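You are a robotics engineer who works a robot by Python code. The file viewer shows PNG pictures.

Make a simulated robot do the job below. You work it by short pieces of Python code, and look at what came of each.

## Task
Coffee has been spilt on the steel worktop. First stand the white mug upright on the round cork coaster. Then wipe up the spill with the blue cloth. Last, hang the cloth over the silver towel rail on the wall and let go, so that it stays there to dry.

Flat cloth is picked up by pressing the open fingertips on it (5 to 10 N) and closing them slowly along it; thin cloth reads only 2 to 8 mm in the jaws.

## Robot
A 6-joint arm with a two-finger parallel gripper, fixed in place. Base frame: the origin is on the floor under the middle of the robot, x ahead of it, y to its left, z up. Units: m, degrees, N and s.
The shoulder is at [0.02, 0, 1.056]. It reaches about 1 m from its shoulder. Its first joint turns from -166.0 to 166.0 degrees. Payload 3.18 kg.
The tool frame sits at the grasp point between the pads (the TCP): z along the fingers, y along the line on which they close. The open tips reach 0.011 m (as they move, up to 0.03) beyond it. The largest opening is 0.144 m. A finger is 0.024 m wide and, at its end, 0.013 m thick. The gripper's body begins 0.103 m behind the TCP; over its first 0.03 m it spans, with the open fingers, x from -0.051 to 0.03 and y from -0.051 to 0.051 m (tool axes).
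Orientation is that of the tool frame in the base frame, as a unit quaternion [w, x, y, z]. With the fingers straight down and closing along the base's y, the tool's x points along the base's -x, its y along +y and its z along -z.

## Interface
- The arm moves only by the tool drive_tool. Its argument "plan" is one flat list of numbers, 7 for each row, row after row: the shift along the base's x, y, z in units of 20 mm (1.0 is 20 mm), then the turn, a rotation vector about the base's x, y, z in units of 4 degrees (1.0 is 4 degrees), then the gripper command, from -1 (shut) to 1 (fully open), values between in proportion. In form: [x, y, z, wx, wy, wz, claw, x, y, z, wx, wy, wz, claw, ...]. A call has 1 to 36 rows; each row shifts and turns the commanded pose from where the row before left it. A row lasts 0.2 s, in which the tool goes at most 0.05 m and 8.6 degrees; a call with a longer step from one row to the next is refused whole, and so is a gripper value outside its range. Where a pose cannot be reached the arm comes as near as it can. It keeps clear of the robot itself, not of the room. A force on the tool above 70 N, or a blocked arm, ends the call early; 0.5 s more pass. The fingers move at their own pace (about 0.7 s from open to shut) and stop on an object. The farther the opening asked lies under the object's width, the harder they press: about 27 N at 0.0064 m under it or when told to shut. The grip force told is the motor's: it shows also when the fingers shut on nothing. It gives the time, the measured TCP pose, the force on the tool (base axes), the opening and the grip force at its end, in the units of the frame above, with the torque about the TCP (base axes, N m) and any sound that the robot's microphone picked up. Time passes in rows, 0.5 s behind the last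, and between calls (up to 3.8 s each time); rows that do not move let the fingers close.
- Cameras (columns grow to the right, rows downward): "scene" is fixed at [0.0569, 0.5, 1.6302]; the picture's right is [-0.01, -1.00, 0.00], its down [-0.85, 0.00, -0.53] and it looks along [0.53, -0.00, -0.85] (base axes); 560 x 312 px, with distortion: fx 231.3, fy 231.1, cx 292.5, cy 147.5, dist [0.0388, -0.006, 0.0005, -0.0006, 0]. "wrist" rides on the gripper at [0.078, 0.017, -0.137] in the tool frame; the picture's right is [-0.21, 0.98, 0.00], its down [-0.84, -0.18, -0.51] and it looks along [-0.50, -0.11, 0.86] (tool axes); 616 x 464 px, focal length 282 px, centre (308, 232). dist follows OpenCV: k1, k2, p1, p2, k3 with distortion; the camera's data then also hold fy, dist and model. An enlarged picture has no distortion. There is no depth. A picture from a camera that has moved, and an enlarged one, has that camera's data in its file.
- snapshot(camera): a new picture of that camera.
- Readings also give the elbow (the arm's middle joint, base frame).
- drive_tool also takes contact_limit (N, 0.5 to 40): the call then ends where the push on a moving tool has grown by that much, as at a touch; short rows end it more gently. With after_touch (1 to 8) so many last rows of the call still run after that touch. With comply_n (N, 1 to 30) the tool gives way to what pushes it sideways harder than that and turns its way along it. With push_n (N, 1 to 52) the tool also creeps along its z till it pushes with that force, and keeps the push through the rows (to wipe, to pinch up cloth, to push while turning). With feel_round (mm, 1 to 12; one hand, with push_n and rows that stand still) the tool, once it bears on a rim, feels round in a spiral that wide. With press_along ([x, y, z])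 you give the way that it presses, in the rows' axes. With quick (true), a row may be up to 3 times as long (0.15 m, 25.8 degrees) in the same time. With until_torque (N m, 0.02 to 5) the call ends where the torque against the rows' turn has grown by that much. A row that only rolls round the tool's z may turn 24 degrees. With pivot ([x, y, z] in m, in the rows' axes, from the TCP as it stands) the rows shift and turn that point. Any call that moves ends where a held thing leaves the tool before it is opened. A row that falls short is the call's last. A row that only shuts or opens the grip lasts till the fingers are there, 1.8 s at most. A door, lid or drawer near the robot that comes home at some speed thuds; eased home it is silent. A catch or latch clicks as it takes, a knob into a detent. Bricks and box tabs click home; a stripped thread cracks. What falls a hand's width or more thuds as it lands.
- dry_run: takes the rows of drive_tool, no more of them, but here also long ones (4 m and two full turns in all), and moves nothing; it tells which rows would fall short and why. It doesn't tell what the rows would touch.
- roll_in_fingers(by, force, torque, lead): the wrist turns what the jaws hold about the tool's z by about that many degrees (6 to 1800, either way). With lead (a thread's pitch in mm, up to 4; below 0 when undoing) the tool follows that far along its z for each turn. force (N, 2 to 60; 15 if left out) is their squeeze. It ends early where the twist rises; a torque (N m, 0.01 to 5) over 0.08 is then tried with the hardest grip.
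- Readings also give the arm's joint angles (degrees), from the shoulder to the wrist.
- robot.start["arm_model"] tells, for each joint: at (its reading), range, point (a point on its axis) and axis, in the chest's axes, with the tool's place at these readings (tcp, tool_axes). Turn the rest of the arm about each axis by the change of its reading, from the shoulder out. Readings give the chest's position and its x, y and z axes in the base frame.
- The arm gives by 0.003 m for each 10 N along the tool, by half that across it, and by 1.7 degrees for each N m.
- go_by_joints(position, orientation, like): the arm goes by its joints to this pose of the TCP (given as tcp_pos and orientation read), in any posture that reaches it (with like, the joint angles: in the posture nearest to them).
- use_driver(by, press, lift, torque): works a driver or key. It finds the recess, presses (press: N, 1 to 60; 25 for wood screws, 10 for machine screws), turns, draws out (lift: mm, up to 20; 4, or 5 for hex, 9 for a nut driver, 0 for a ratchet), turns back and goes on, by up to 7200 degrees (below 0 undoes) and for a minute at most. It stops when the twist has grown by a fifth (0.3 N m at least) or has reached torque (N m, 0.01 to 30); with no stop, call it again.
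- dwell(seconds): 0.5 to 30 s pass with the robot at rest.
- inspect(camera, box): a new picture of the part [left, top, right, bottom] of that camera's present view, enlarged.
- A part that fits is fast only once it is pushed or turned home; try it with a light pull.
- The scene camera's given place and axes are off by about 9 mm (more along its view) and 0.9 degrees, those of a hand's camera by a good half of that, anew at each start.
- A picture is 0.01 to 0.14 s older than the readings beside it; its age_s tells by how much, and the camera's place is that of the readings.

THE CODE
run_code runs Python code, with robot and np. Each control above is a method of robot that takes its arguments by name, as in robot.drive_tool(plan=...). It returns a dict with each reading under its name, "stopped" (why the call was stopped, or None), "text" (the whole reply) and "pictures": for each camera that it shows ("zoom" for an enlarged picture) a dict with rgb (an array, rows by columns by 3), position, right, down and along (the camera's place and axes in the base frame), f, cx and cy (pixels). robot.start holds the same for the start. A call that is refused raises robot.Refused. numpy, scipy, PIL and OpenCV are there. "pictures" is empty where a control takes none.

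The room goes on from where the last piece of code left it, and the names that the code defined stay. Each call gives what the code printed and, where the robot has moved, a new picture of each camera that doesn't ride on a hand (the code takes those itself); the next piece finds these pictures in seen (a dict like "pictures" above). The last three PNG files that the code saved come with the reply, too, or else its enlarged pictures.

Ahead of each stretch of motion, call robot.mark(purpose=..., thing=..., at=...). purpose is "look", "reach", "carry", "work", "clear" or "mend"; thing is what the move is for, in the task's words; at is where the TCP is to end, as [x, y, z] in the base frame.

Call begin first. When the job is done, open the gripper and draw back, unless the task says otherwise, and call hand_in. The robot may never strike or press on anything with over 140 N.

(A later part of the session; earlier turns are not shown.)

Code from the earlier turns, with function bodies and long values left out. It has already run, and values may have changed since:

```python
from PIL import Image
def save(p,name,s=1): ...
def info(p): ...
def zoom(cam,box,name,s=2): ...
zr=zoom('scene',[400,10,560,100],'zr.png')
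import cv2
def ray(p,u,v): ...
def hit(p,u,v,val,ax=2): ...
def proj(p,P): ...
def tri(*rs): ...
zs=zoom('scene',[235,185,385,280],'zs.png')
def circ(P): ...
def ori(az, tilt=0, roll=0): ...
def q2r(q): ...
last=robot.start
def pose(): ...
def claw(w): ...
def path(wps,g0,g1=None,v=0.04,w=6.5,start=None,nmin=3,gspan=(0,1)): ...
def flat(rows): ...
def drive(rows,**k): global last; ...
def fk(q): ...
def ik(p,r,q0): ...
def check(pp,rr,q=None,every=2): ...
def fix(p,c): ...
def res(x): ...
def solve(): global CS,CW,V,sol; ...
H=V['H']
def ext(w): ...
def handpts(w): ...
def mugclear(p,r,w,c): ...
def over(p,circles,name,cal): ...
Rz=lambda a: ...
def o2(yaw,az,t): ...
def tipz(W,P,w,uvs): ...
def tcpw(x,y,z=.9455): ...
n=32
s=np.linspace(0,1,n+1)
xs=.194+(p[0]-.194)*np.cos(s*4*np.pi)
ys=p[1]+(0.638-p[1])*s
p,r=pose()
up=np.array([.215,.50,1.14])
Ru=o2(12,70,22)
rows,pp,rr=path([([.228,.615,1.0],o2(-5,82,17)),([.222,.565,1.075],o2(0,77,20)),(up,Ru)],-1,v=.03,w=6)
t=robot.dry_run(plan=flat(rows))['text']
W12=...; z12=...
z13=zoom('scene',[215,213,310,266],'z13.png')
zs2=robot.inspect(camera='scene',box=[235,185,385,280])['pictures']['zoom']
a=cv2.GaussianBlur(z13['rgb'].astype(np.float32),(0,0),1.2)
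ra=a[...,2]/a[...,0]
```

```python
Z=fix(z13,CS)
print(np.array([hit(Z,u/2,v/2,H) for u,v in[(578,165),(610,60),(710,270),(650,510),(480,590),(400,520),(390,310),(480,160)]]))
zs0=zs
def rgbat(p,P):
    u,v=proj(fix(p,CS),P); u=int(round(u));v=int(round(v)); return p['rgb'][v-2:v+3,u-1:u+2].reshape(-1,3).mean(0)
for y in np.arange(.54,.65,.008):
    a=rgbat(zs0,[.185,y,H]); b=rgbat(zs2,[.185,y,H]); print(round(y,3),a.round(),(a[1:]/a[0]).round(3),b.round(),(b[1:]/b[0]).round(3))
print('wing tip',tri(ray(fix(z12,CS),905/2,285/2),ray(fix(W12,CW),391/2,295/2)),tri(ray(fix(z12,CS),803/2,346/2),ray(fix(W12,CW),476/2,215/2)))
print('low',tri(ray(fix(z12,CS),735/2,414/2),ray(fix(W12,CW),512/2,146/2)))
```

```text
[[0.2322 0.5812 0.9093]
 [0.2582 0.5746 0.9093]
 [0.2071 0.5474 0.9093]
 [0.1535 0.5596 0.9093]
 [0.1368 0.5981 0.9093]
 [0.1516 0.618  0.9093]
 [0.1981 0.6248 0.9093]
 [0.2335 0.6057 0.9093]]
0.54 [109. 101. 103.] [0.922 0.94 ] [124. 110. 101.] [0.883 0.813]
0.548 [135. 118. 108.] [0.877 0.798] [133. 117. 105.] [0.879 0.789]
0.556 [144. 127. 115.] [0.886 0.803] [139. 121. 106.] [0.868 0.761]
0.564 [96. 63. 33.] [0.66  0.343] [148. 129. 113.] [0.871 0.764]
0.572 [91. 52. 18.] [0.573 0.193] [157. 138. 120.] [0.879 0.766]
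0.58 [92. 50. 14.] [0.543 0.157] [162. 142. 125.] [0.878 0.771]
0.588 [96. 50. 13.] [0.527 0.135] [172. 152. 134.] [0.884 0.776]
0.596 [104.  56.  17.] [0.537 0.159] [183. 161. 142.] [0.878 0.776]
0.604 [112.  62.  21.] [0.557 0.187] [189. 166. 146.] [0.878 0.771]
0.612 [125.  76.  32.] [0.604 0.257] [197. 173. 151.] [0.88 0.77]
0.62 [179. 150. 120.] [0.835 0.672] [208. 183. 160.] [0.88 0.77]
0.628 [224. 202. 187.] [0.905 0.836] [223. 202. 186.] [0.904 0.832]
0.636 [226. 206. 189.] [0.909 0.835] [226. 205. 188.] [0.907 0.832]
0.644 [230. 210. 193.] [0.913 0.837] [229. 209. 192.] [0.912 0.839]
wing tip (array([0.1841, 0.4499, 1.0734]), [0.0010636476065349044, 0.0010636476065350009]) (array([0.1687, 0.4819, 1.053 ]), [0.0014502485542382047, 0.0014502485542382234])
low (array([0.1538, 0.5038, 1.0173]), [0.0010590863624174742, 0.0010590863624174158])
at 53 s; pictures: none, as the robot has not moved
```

```python
Rw=o2(-4,80,11); zw=Rw.apply([0,0,1])
a=tcpw(.19,.632,.946)
rows,pp,rr=path([([.205,.52,1.07],o2(4,75,17)),([.195,.575,.99],o2(-2,79,13.5)),(a,Rw)],-1,v=.028,w=6)
check(pp,rr)
t=robot.dry_run(plan=flat(rows))['text']; print(t)
if t.startswith('every row'):
    robot.mark(purpose='work',thing='coffee spill',at=[float(x) for x in a])
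    drive(rows); print(last['stopped'])
    W14=robot.snapshot(camera='wrist')['pictures']['wrist']; save(W14,'w14.png',2)
    z14=zoom('scene',[190,190,340,280],'z14.png')
```

```text
0 [0.2168 0.5008 1.141 ] [-68.   9.  96.   1.  53.  56.] 0.0
2 [0.2133 0.5049 1.1212] [-69.  11.  96.   1.  52.  58.] 0.0
4 [0.2057 0.518  1.075 ] [-70.  16.  96.   2.  50.  64.] 0.0
6 [0.1997 0.5417 1.03  ] [-71.  22.  95.   2.  48.  69.] 0.0
8 [0.1951 0.5742 0.9908] [-72.  29.  90.   2.  47.  73.] 0.0
10 [0.1908 0.6106 0.9587] [-74.  37.  82.   2.  49.  76.] 0.0
12 [0.189  0.6266 0.946 ] [-74.  40.  78.   1.  51.  78.] 0.0
every row is in reach
time: 55.5
tcp_pos: [0.1881, 0.6245, 0.9463]
orientation: [0.015, 0.035, 0.995, 0.092]
contact_force: [0.4, -0.5, 1.6]
torque: [-0.03, -0.01, -0.01]
opening: 0.0079
grip_force: 10.9
joint angles: [-74.6, 40.2, 0.0, 77.8, 1.1, 51.4, 78.0]
elbow: [0.0946, 0.2762, 1.3331]
joints allow a turn about the tool's z of: [90.0, -250.0]

None
z14.png {'f': 812.2, 'cx': 375.1, 'cy': -148.0} (312, 560, 3)
at 56 s; pictures: scene, w14.png, z14.png
```

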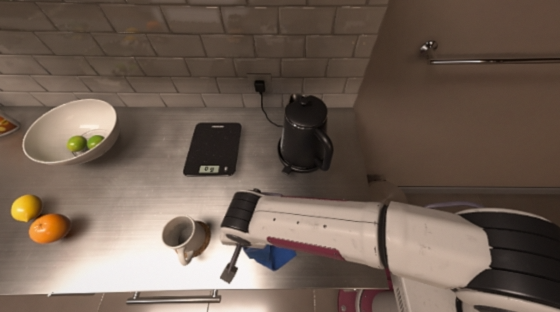

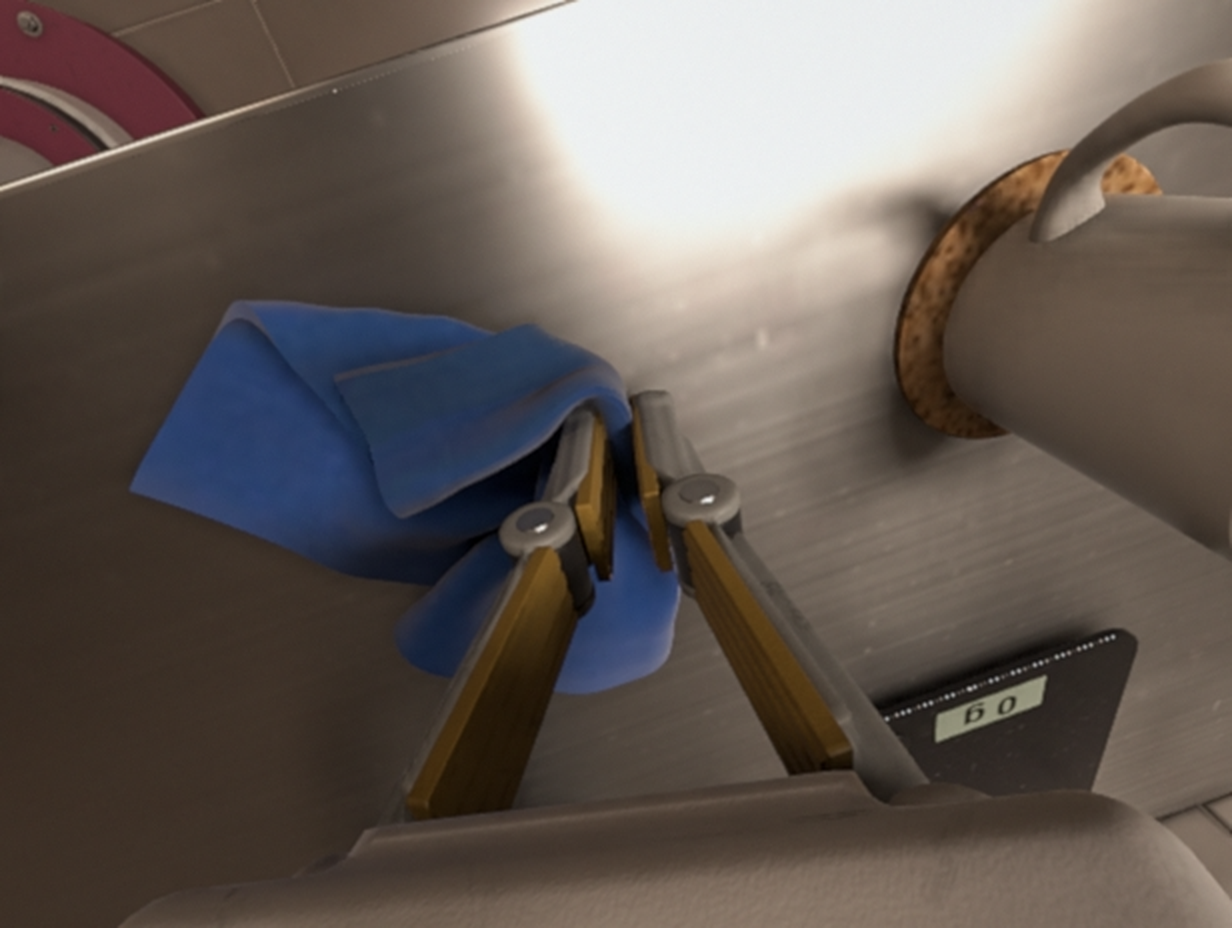

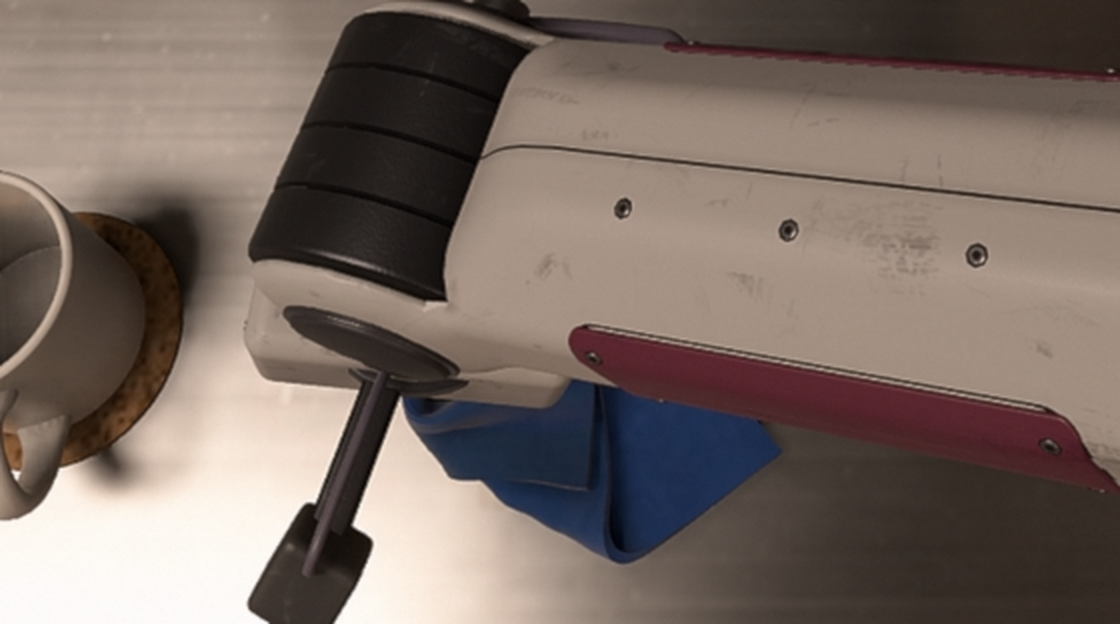

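```python
film=np.array([hit(fix(z13,CS),u/2,v/2,H) for u,v in[(610,60),(690,160),(710,270),(688,410),(650,510),(600,548),(480,590),(455,580),(400,520),(393,400),(390,310),(420,215),(480,160),(530,130)]])
def filmview(p,cal,name,s=2):
    im=cv2.resize(p['rgb'],None,fx=s,fy=s,interpolation=cv2.INTER_CUBIC)
    a=cv2.GaussianBlur(im.astype(np.float32),(0,0),2.4); ra=a[...,2]/(a[...,0]+1); m=np.median(ra[(ra>.6)&(ra<.95)])
    g=np.dstack([np.clip((ra-m+.1)/.2*255,0,255).astype(np.uint8)]*3).copy()
    for P in film:
        for I in(im,g): cv2.circle(I,tuple(int(x) for x in proj(fix(p,cal),P)*s),2,(255,0,0),-1)
    Image.fromarray(im).save(name+'.png');Image.fromarray(g).save(name+'r.png')
z=robot.inspect(camera='wrist',box=[170,80,370,230])['pictures']['zoom']; filmview(z,CW,'f',1.5)
```

```text
at 56 s; pictures: f.png, fr.png
```

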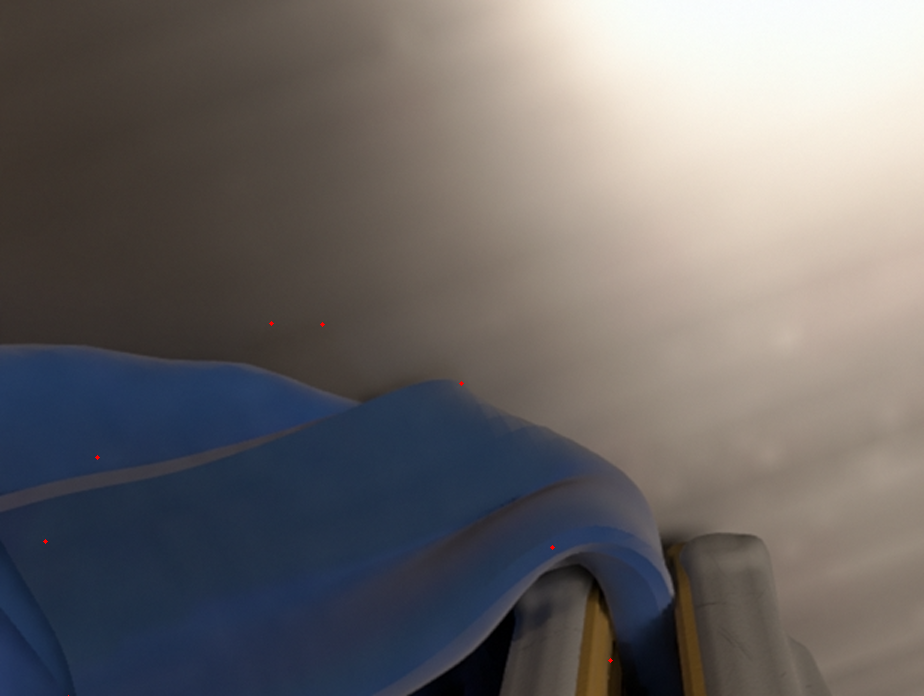

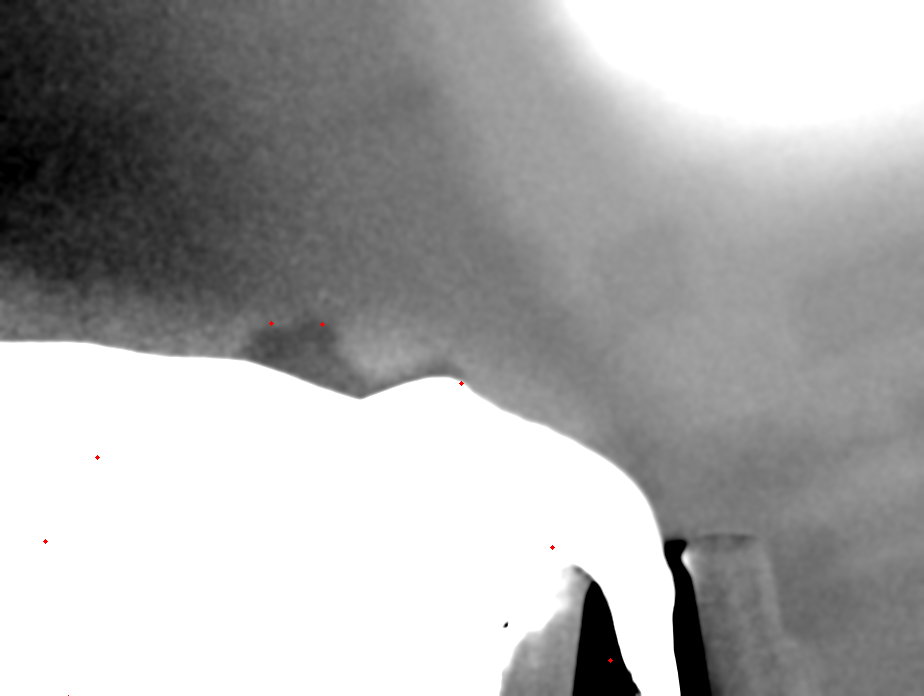

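```python
p,r=pose()
n=36; s=np.linspace(0,1,n+1)
ph0=np.arccos((p[0]-.195)/.05); ph=ph0+(5*np.pi-ph0)*s
xs=.195+.05*np.cos(ph); ys=p[1]+(0.582-p[1])*np.clip((s-.15)/.85,0,1)
rows=[[(xs[i+1]-xs[i])/.02,(ys[i+1]-ys[i])/.02,0,0,0,0,-1] for i in range(n)]
t=robot.dry_run(plan=flat(rows))['text']; print(t)
if t.startswith('every row'):
    robot.mark(purpose='work',thing='coffee spill',at=[float(xs[-1]),float(ys[-1]),.944])
    drive(rows,push_n=8); print(last['stopped'])
    W15=robot.snapshot(camera='wrist')['pictures']['wrist']; filmview(W15,CW,'w15')
    z15=zoom('scene',[190,190,340,280],'z15.png')
```

```text
every row is in reach
time: 63.4
tcp_pos: [0.1462, 0.5853, 0.9421]
orientation: [0.019, 0.034, 0.995, 0.096]
contact_force: [4.2, 0.1, 10.3]
torque: [-0.04, -0.1, 0.01]
opening: 0.0079
grip_force: 10.2
joint angles: [-77.8, 33.5, 0.0, 91.1, -0.1, 44.3, 81.8]
elbow: [0.0712, 0.2436, 1.3613]
joints allow a turn about the tool's z of: [90.0, -250.0]

None
z15.png {'f': 812.2, 'cx': 375.1, 'cy': -148.0} (312, 560, 3)
at 64 s; pictures: scene, w15.png, w15r.png, z15.png
```

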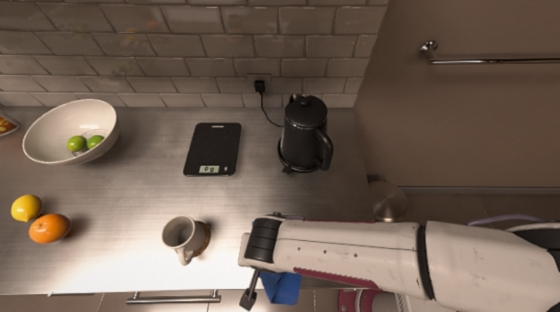

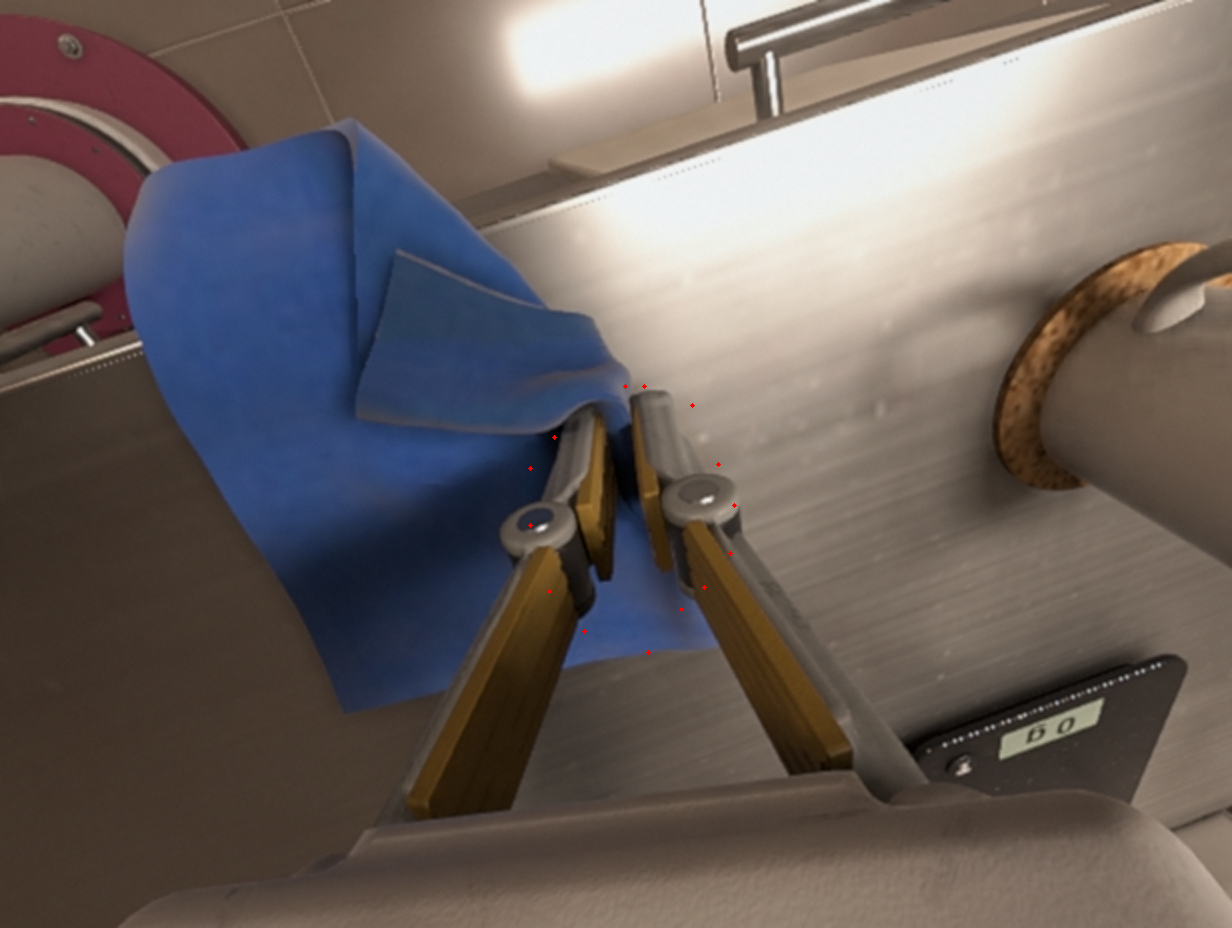

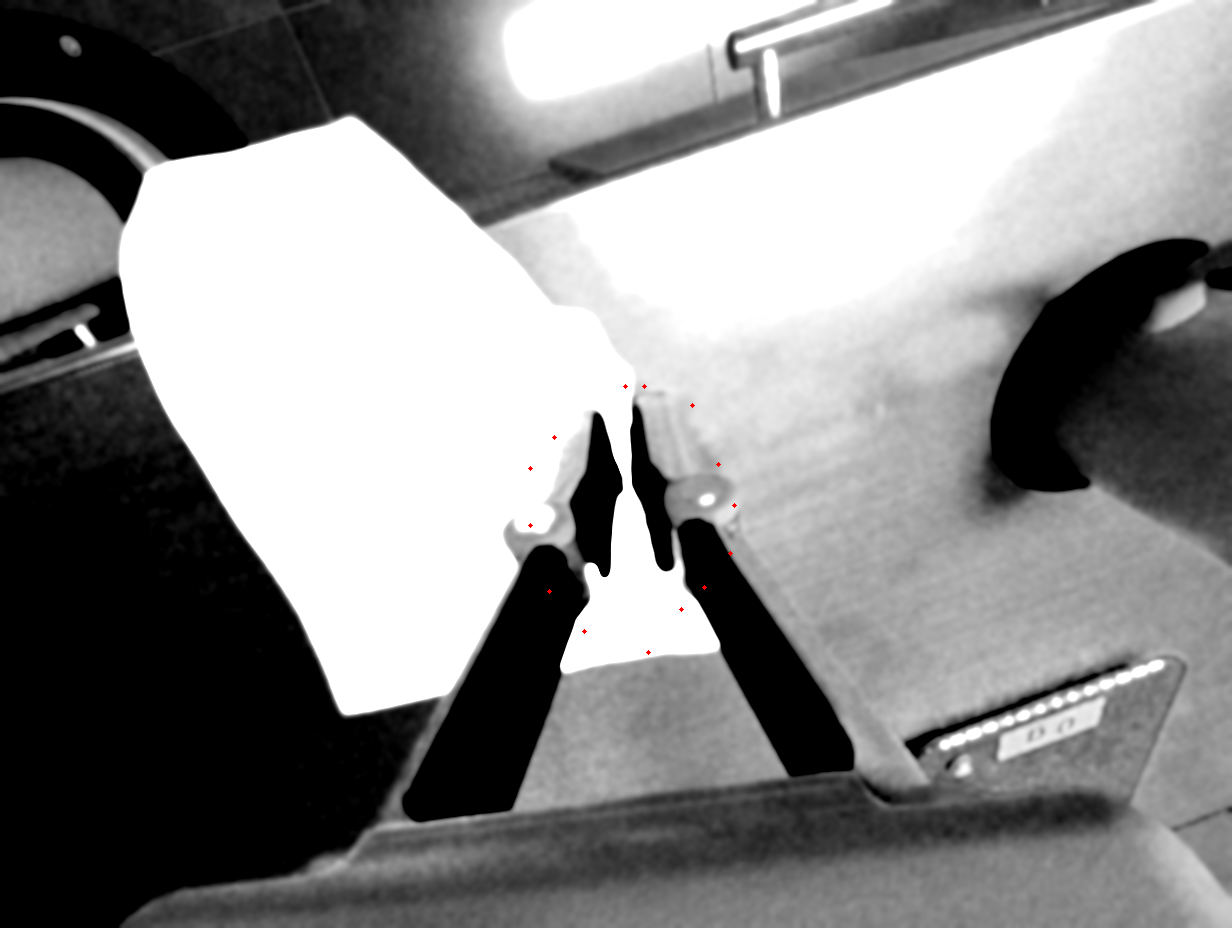

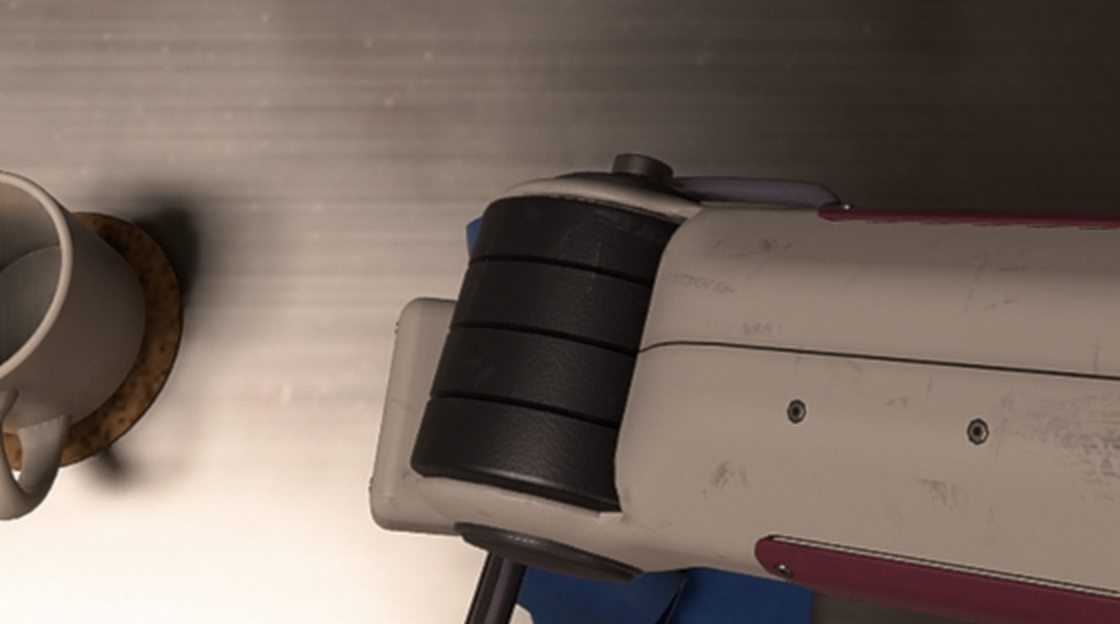

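```python
p,r=pose()
n=36; s=np.linspace(0,1,n+1)
ph=np.pi+5*np.pi*s; amp=.052
xs=p[0]+amp+amp*np.cos(ph); ys=p[1]+(0.548-p[1])*s
rows=[[(xs[i+1]-xs[i])/.02,(ys[i+1]-ys[i])/.02,0,0,0,0,-1] for i in range(n)]
t=robot.dry_run(plan=flat(rows))['text']; print(t)
if t.startswith('every row'):
    robot.mark(purpose='work',thing='coffee spill',at=[float(xs[-1]),float(ys[-1]),.942])
    drive(rows,push_n=8); print(last['stopped'])
    W16=robot.snapshot(camera='wrist')['pictures']['wrist']; filmview(W16,CW,'w16')
    z16=zoom('scene',[190,190,340,280],'z16.png')
```

```text
every row is in reach
time: 71.2
tcp_pos: [0.25, 0.5494, 0.9438]
orientation: [0.012, 0.035, 0.995, 0.095]
contact_force: [-2.2, -0.4, 6.7]
torque: [0.01, 0.07, 0.01]
opening: 0.0079
grip_force: 10.0
joint angles: [-66.2, 33.1, 0.0, 91.7, 3.7, 44.7, 67.8]
elbow: [0.1198, 0.2262, 1.3659]
joints allow a turn about the tool's z of: [100.0, -240.0]

None
z16.png {'f': 812.2, 'cx': 375.1, 'cy': -148.0} (312, 560, 3)
at 71 s; pictures: scene, w16.png, w16r.png, z16.png
```

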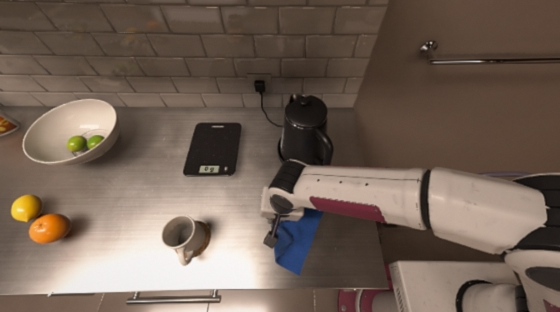

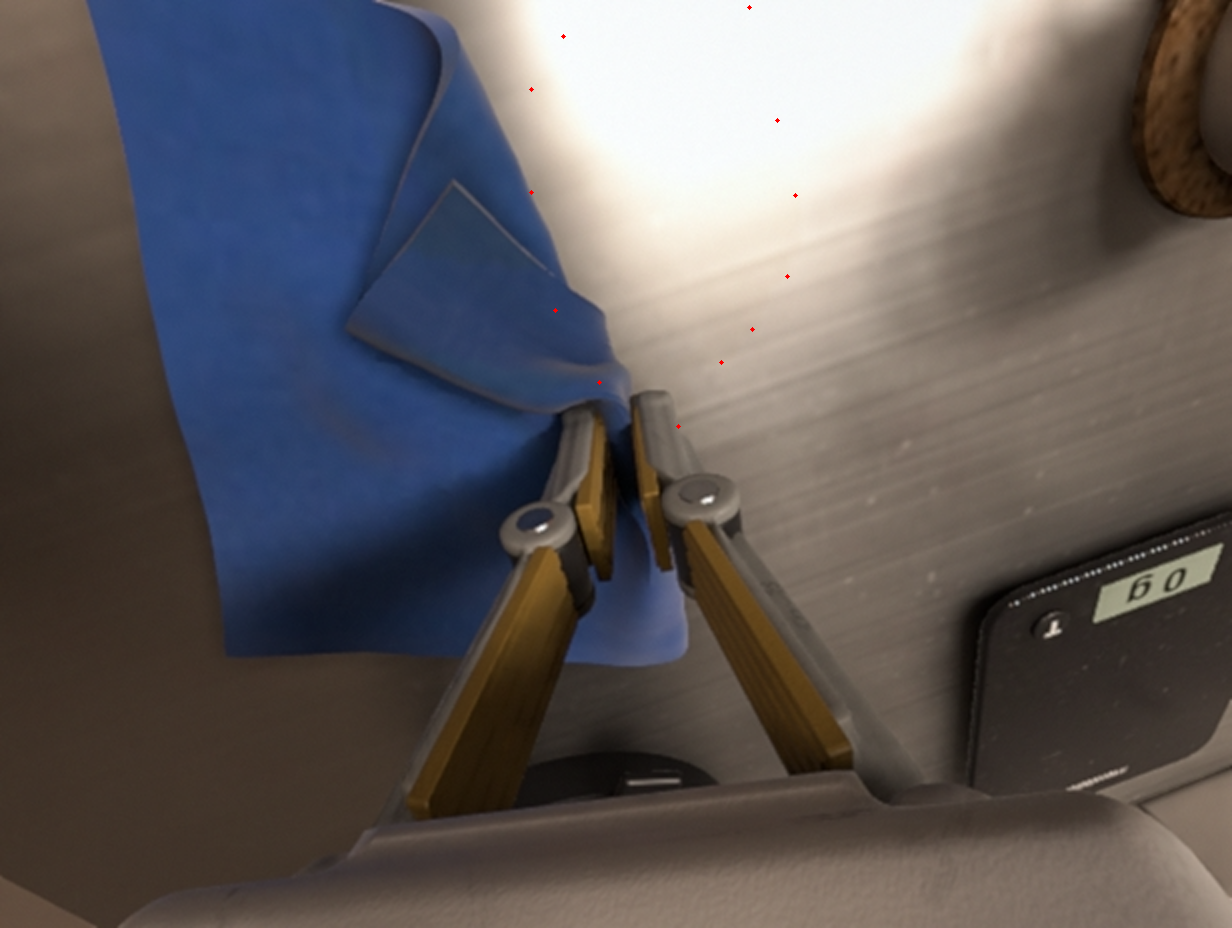

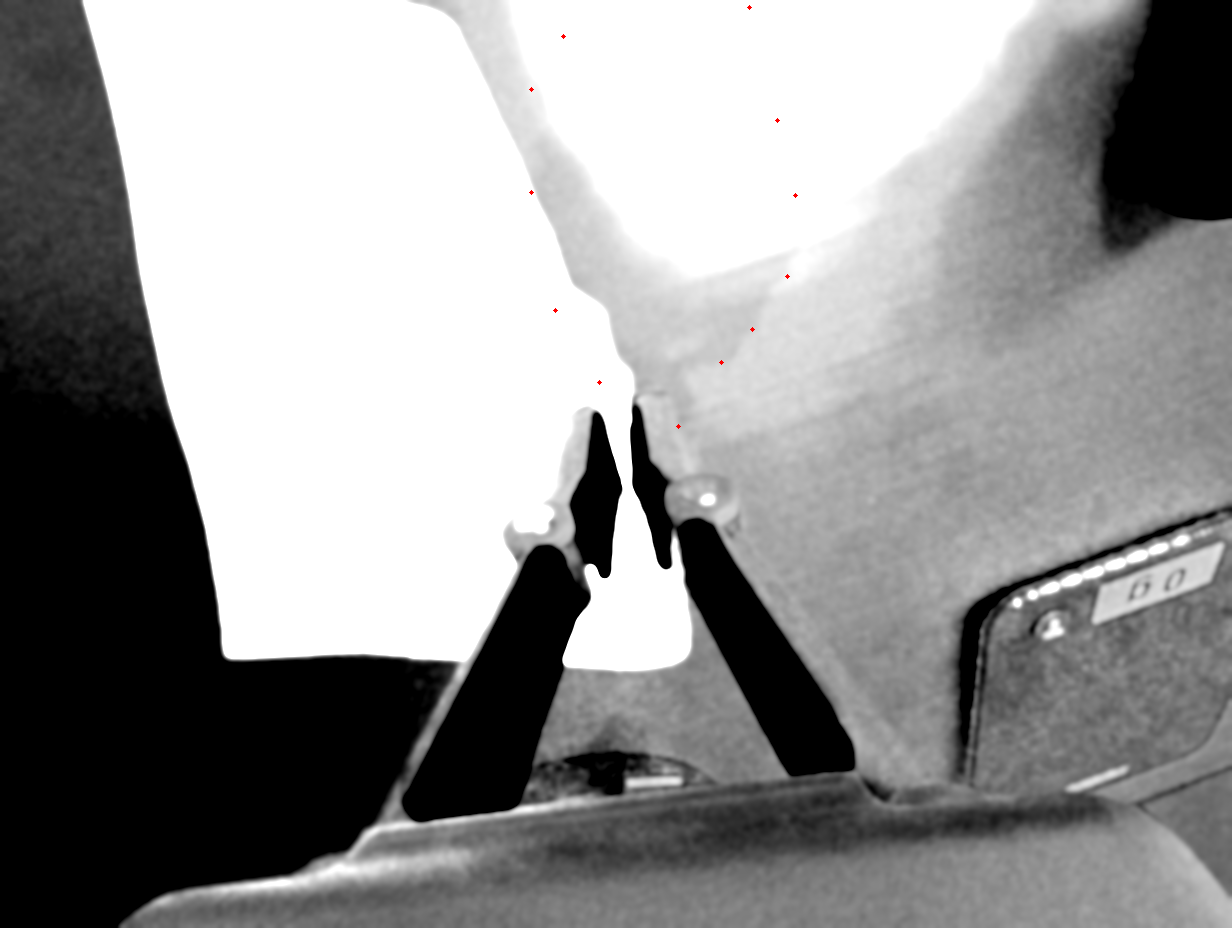

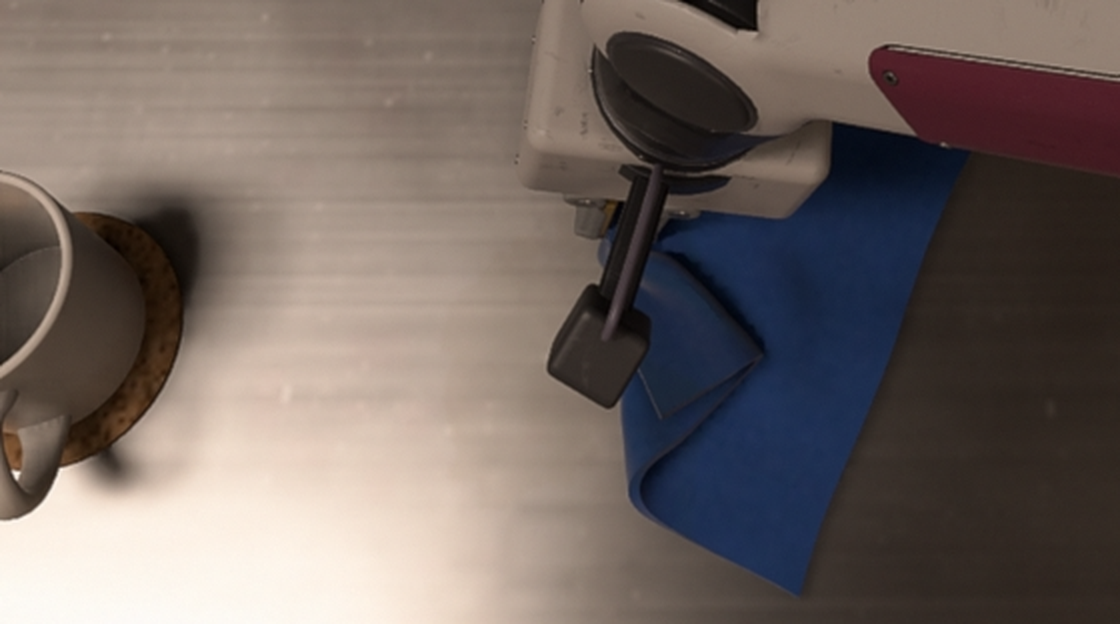

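```python
zs3=robot.inspect(camera='scene',box=[235,185,385,280])['pictures']['zoom']
for y in np.arange(.572,.65,.008):
    a=np.mean([rgbat(zs2,[x,y,H]) for x in(.175,.185,.195)],0); b=np.mean([rgbat(zs3,[x,y,H]) for x in(.175,.185,.195)],0); print(round(y,3),(a[1:]/a[0]).round(3),(b[1:]/b[0]).round(3))
z17=zoom('scene',[215,213,310,266],'z17.png')
a=cv2.GaussianBlur(z17['rgb'].astype(np.float32),(0,0),1.2); ra=a[...,2]/a[...,0]
Image.fromarray(np.clip((ra-.74)/.14*255,0,255).astype(np.uint8)).resize((1120,624)).save('ratio.png')
zr2=zoom('scene',[405,28,500,81],'zr2.png')
```

```text
0.572 [0.879 0.769] [0.878 0.795]
0.58 [0.881 0.774] [0.887 0.804]
0.588 [0.88  0.779] [0.893 0.809]
0.596 [0.877 0.775] [0.892 0.809]
0.604 [0.876 0.773] [0.893 0.809]
0.612 [0.877 0.77 ] [0.887 0.803]
0.62 [0.877 0.776] [0.89  0.809]
0.628 [0.902 0.831] [0.903 0.832]
0.636 [0.906 0.833] [0.908 0.836]
0.644 [0.908 0.838] [0.906 0.837]
z17.png {'f': 1372.9, 'cx': 456.1, 'cy': -385.5} (312, 560, 3)
zr2.png {'f': 1365.6, 'cx': -643.8, 'cy': 695.0} (312, 560, 3)
at 71 s; pictures: z17.png, ratio.png, zr2.png
```

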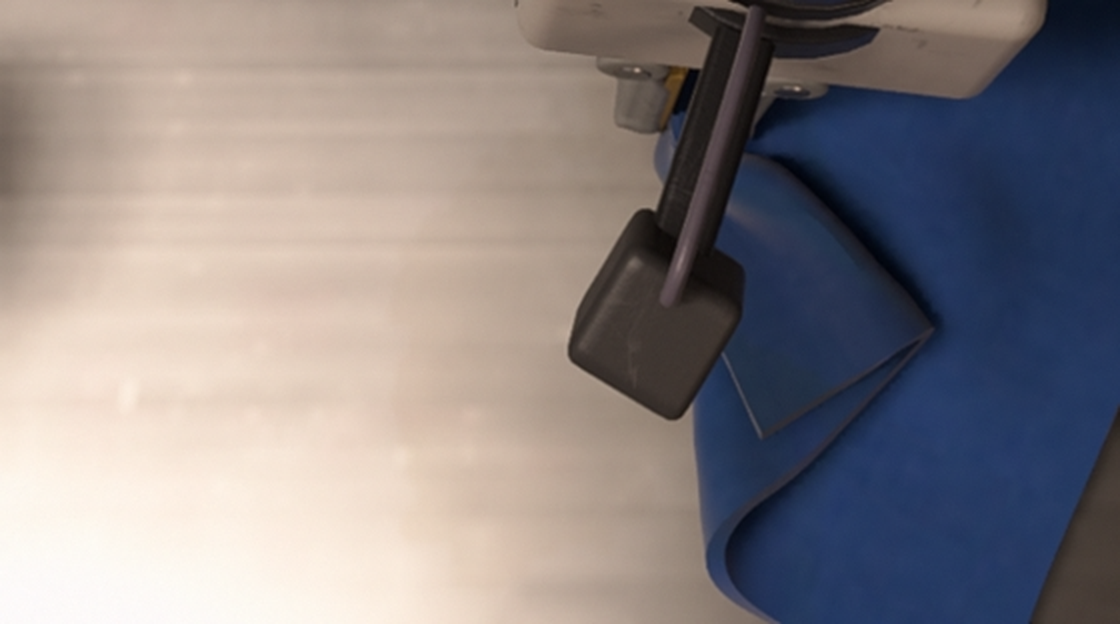

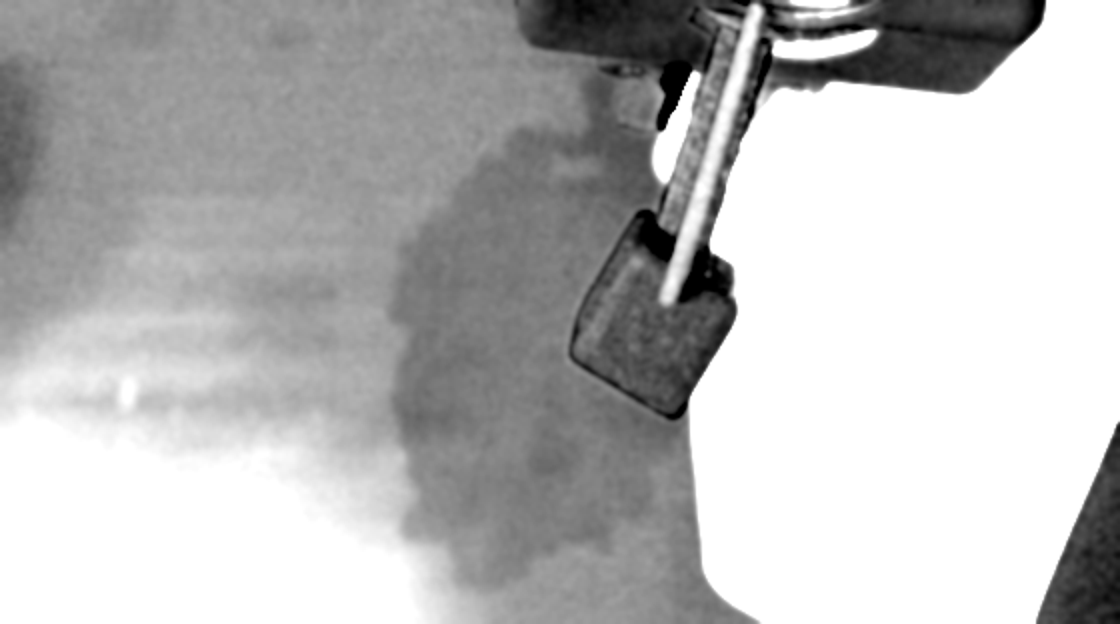

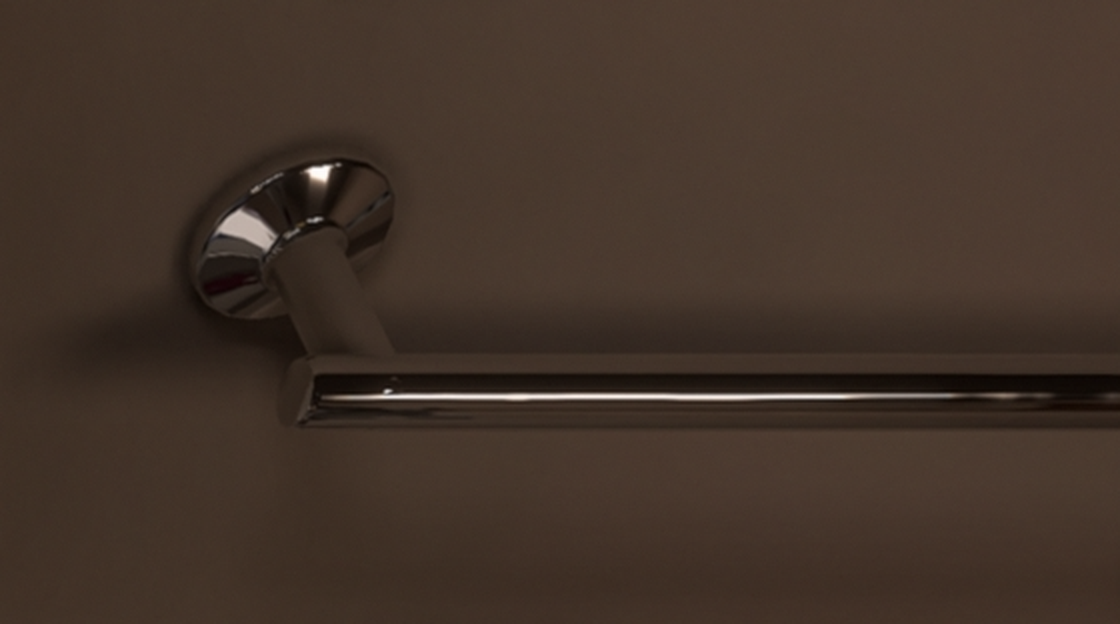

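```python
Rh=o2(90,0,56); ph=np.array([.53,-.05,1.355])
rows,pp,rr=path([([.24,.53,1.03],o2(-2,76,15)),([.22,.45,1.135],o2(10,68,21)),([.275,.27,1.18],o2(38,47,28)),([.41,.07,1.275],o2(70,15,43)),(ph,Rh)],-1,v=.036,w=6)
print(len(rows)); check(pp,rr)
t=robot.dry_run(plan=flat(rows))['text']; print(t)
if t.startswith('every row'):
    robot.mark(purpose='carry',thing='blue cloth',at=[float(x) for x in ph])
    drive(rows); print(last['stopped'])
```

```text
28
0 [0.25   0.5494 0.9438] [-66.  33.  91.   4.  45.  68.] 0.0
2 [0.2475 0.5449 0.9712] [-66.  30.  92.   4.  46.  67.] 0.0
4 [0.2392 0.5283 1.0345] [-66.  22.  94.   3.  49.  66.] 0.0
6 [0.2263 0.4945 1.0938] [-67.  13.  98.   2.  51.  62.] 0.0
8 [0.2201 0.4429 1.1393] [-65.   3. 104.   1.  52.  54.] 0.0
10 [0.2316 0.3792 1.1623] [-61.  -7. 111.  -1.  53.  41.] 0.0
12 [0.2539 0.3164 1.1725] [-54. -14. 117.  -1.  52.  24.] 0.0
14 [0.2829 0.2541 1.1836] [-43. -20. 120.   1.  51.   3.] 0.0
16 [0.3149 0.1968 1.2028] [-32. -24. 121.   3.  51. -18.] 0.0
18 [0.3475 0.1475 1.2268] [-22. -26. 120.   4.  50. -37.] 0.0
20 [0.3835 0.1008 1.2549] [-12. -25. 117.   7.  48. -55.] 0.0
22 [0.4247 0.054  1.2856] [ -3. -22. 111.   9.  47. -73.] 0.0
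24 [0.4687 0.009  1.3155] [  3. -18. 106.  10.  44. -87.] 0.0
26 [ 0.5118 -0.0327  1.3434] [   8.  -13.  101.   12.   40. -100.] 0.0
28 [ 0.53  -0.05   1.355] [  10.  -11.   99.   13.   38. -106.] 0.0
every row is in reach
time: 77.4
tcp_pos: [0.5286, -0.0522, 1.3497]
orientation: [-0.334, 0.625, -0.623, 0.332]
contact_force: [0.2, 0.5, 0.3]
torque: [0.02, 0.03, -0.01]
opening: 0.006
grip_force: 5.1
joint angles: [10.3, -11.8, 0.0, 99.9, 14.6, 37.0, -107.7]
elbow: [-0.0218, 0.0081, 1.4474]
joints allow a turn about the tool's z of: [280.0, -60.0]

None
at 77 s; pictures: scene
```

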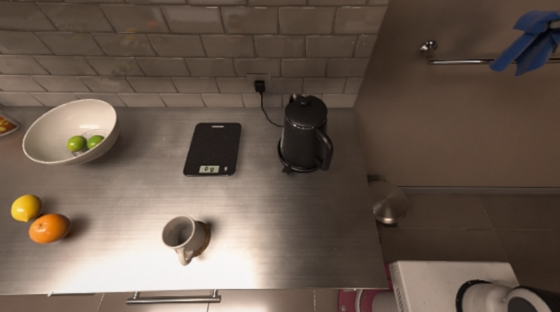

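```python
W18=robot.snapshot(camera='wrist')['pictures']['wrist']; save(W18,'w18.png',2); P18=pose(); print(info(W18))
z18=zoom('scene',[380,10,560,140],'z18.png')
z19=zoom('scene',[190,190,340,280],'z19.png')
```

```text
{'position': array([ 0.4058, -0.1309,  1.4128]), 'right': array([-0.545,  0.205, -0.813]), 'down': array([-0.3256,  0.8418,  0.4305]), 'along': array([ 0.7726,  0.4994, -0.392 ]), 'f': 282.2, 'cx': 308.0, 'cy': 232.0, 'age_s': 0.042}
z18.png {'f': 563.1, 'cx': -139.0, 'cy': 329.7} (312, 560, 3)
z19.png {'f': 812.2, 'cx': 375.1, 'cy': -148.0} (312, 560, 3)
at 78 s; pictures: w18.png, z18.png, z19.png
```

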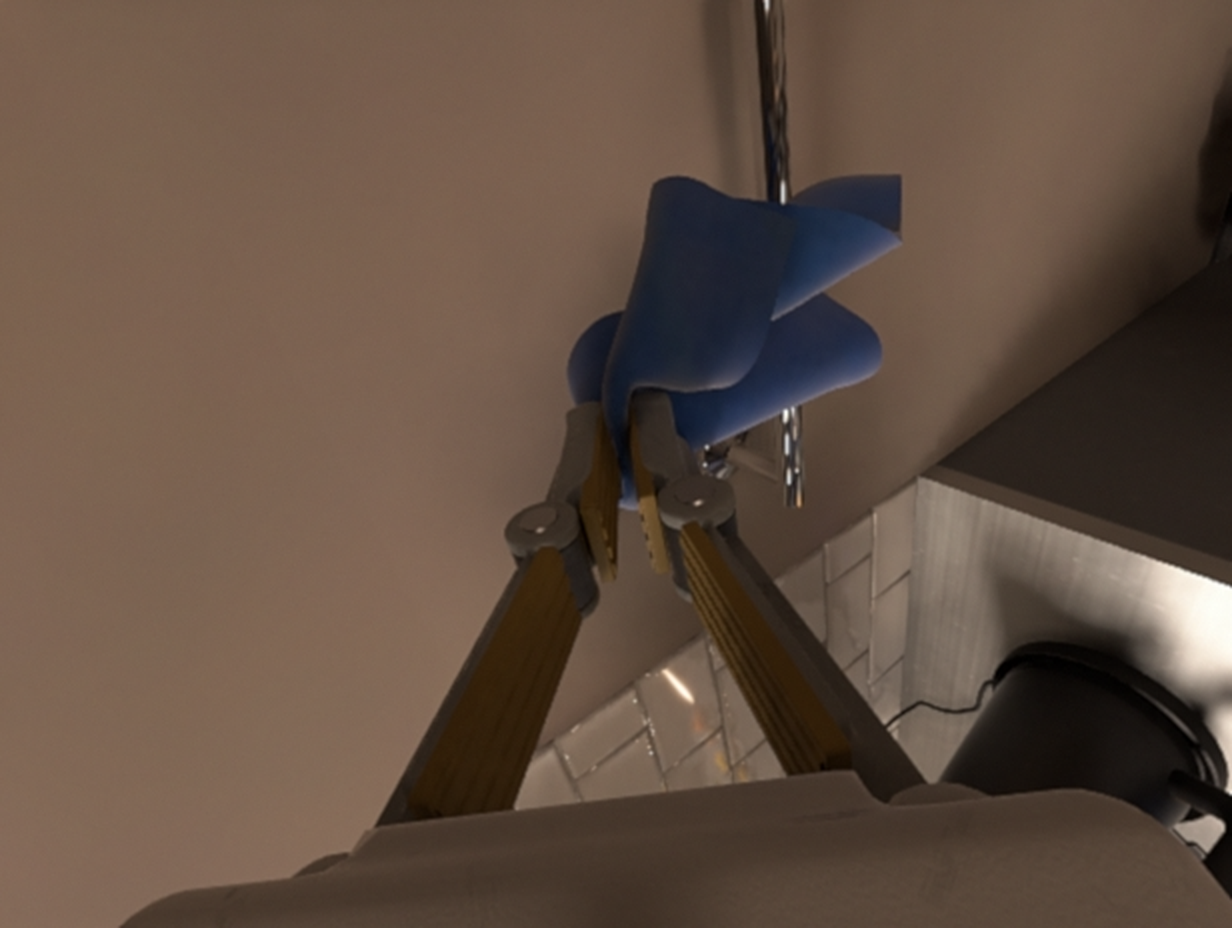

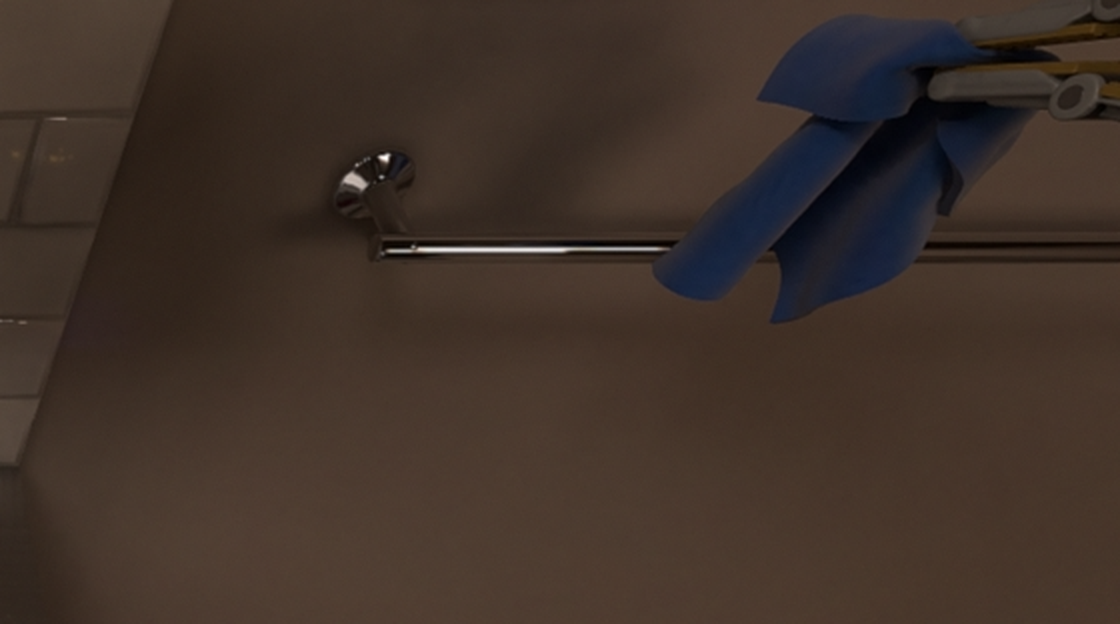

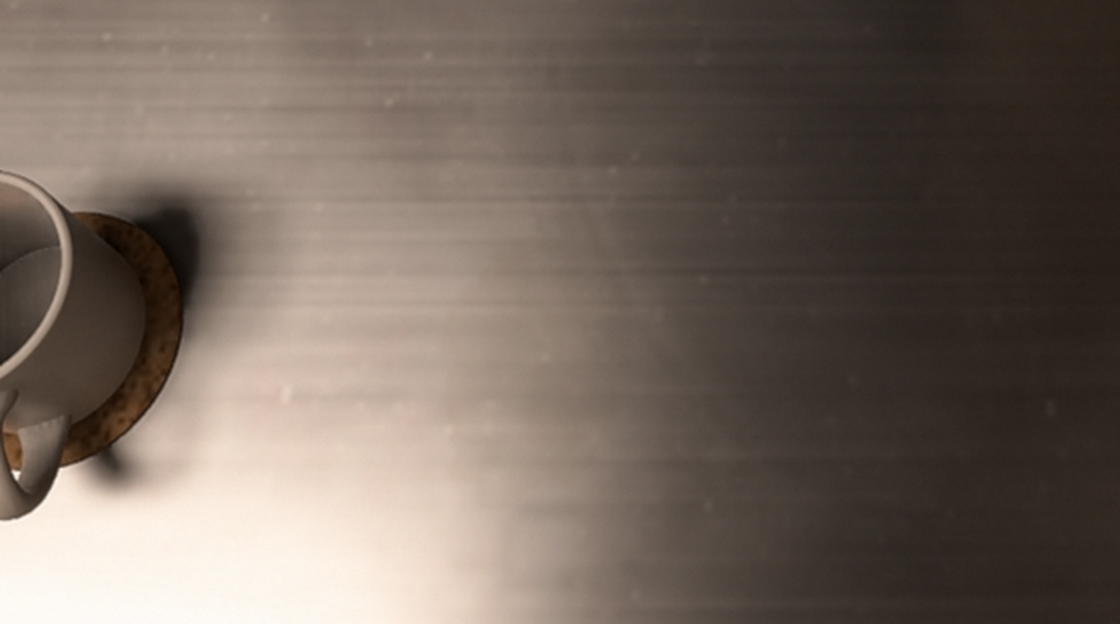

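```python
def bright(p,name,s=2,g=.6,pts=(),cal=None):
    im=(255*(p['rgb']/255.)**g).astype(np.uint8); im=cv2.resize(im,None,fx=s,fy=s,interpolation=cv2.INTER_CUBIC)
    for P in pts: cv2.circle(im,tuple(int(x) for x in proj(fix(p,cal),P)*s),2,(255,0,0),-1)
    Image.fromarray(im).save(name)
za=robot.inspect(camera='scene',box=[470,5,560,85])['pictures']['zoom']; bright(za,'za.png')
zb=robot.inspect(camera='wrist',box=[260,70,500,270])['pictures']['zoom']; bright(zb,'zb.png')
Wf=fix(W18,CW); Zf=fix(zr2,CS)
print('rail end',tri(ray(Wf,794/2,504/2),ray(Zf,298/2,391/2)))
print('corner',hit(Wf,919/2,477/2,H))
# bar centre: cut the two viewing planes
def plane(p,a,b):
    o,d1=ray(p,*a);_,d2=ray(p,*b);n=np.cross(d1,d2);return n,n@o
n1,c1=plane(Wf,(770/2,5/2),(793/2,490/2)); n2,c2=plane(fix(zr,CS),(130,177),(550,176.5))
for y in(.05,-.05,-.15): print(y,np.linalg.solve([[n1[0],n1[2]],[n2[0],n2[2]]],[c1-n1[1]*y,c2-n2[1]*y]))
print('tip',P18[0]+P18[1].apply([0,0,.029]))
```

```text
rail end (array([0.6305, 0.105 , 1.1734]), [0.0017188344014931929, 0.0017188344014932625])
corner [0.6948 0.2476 0.9093]
0.05 [0.6149 1.1875]
-0.05 [0.6095 1.1918]
-0.15 [0.6042 1.1961]
tip [ 0.5527 -0.0521  1.3336]
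at 78 s; pictures: za.png, zb.png
```

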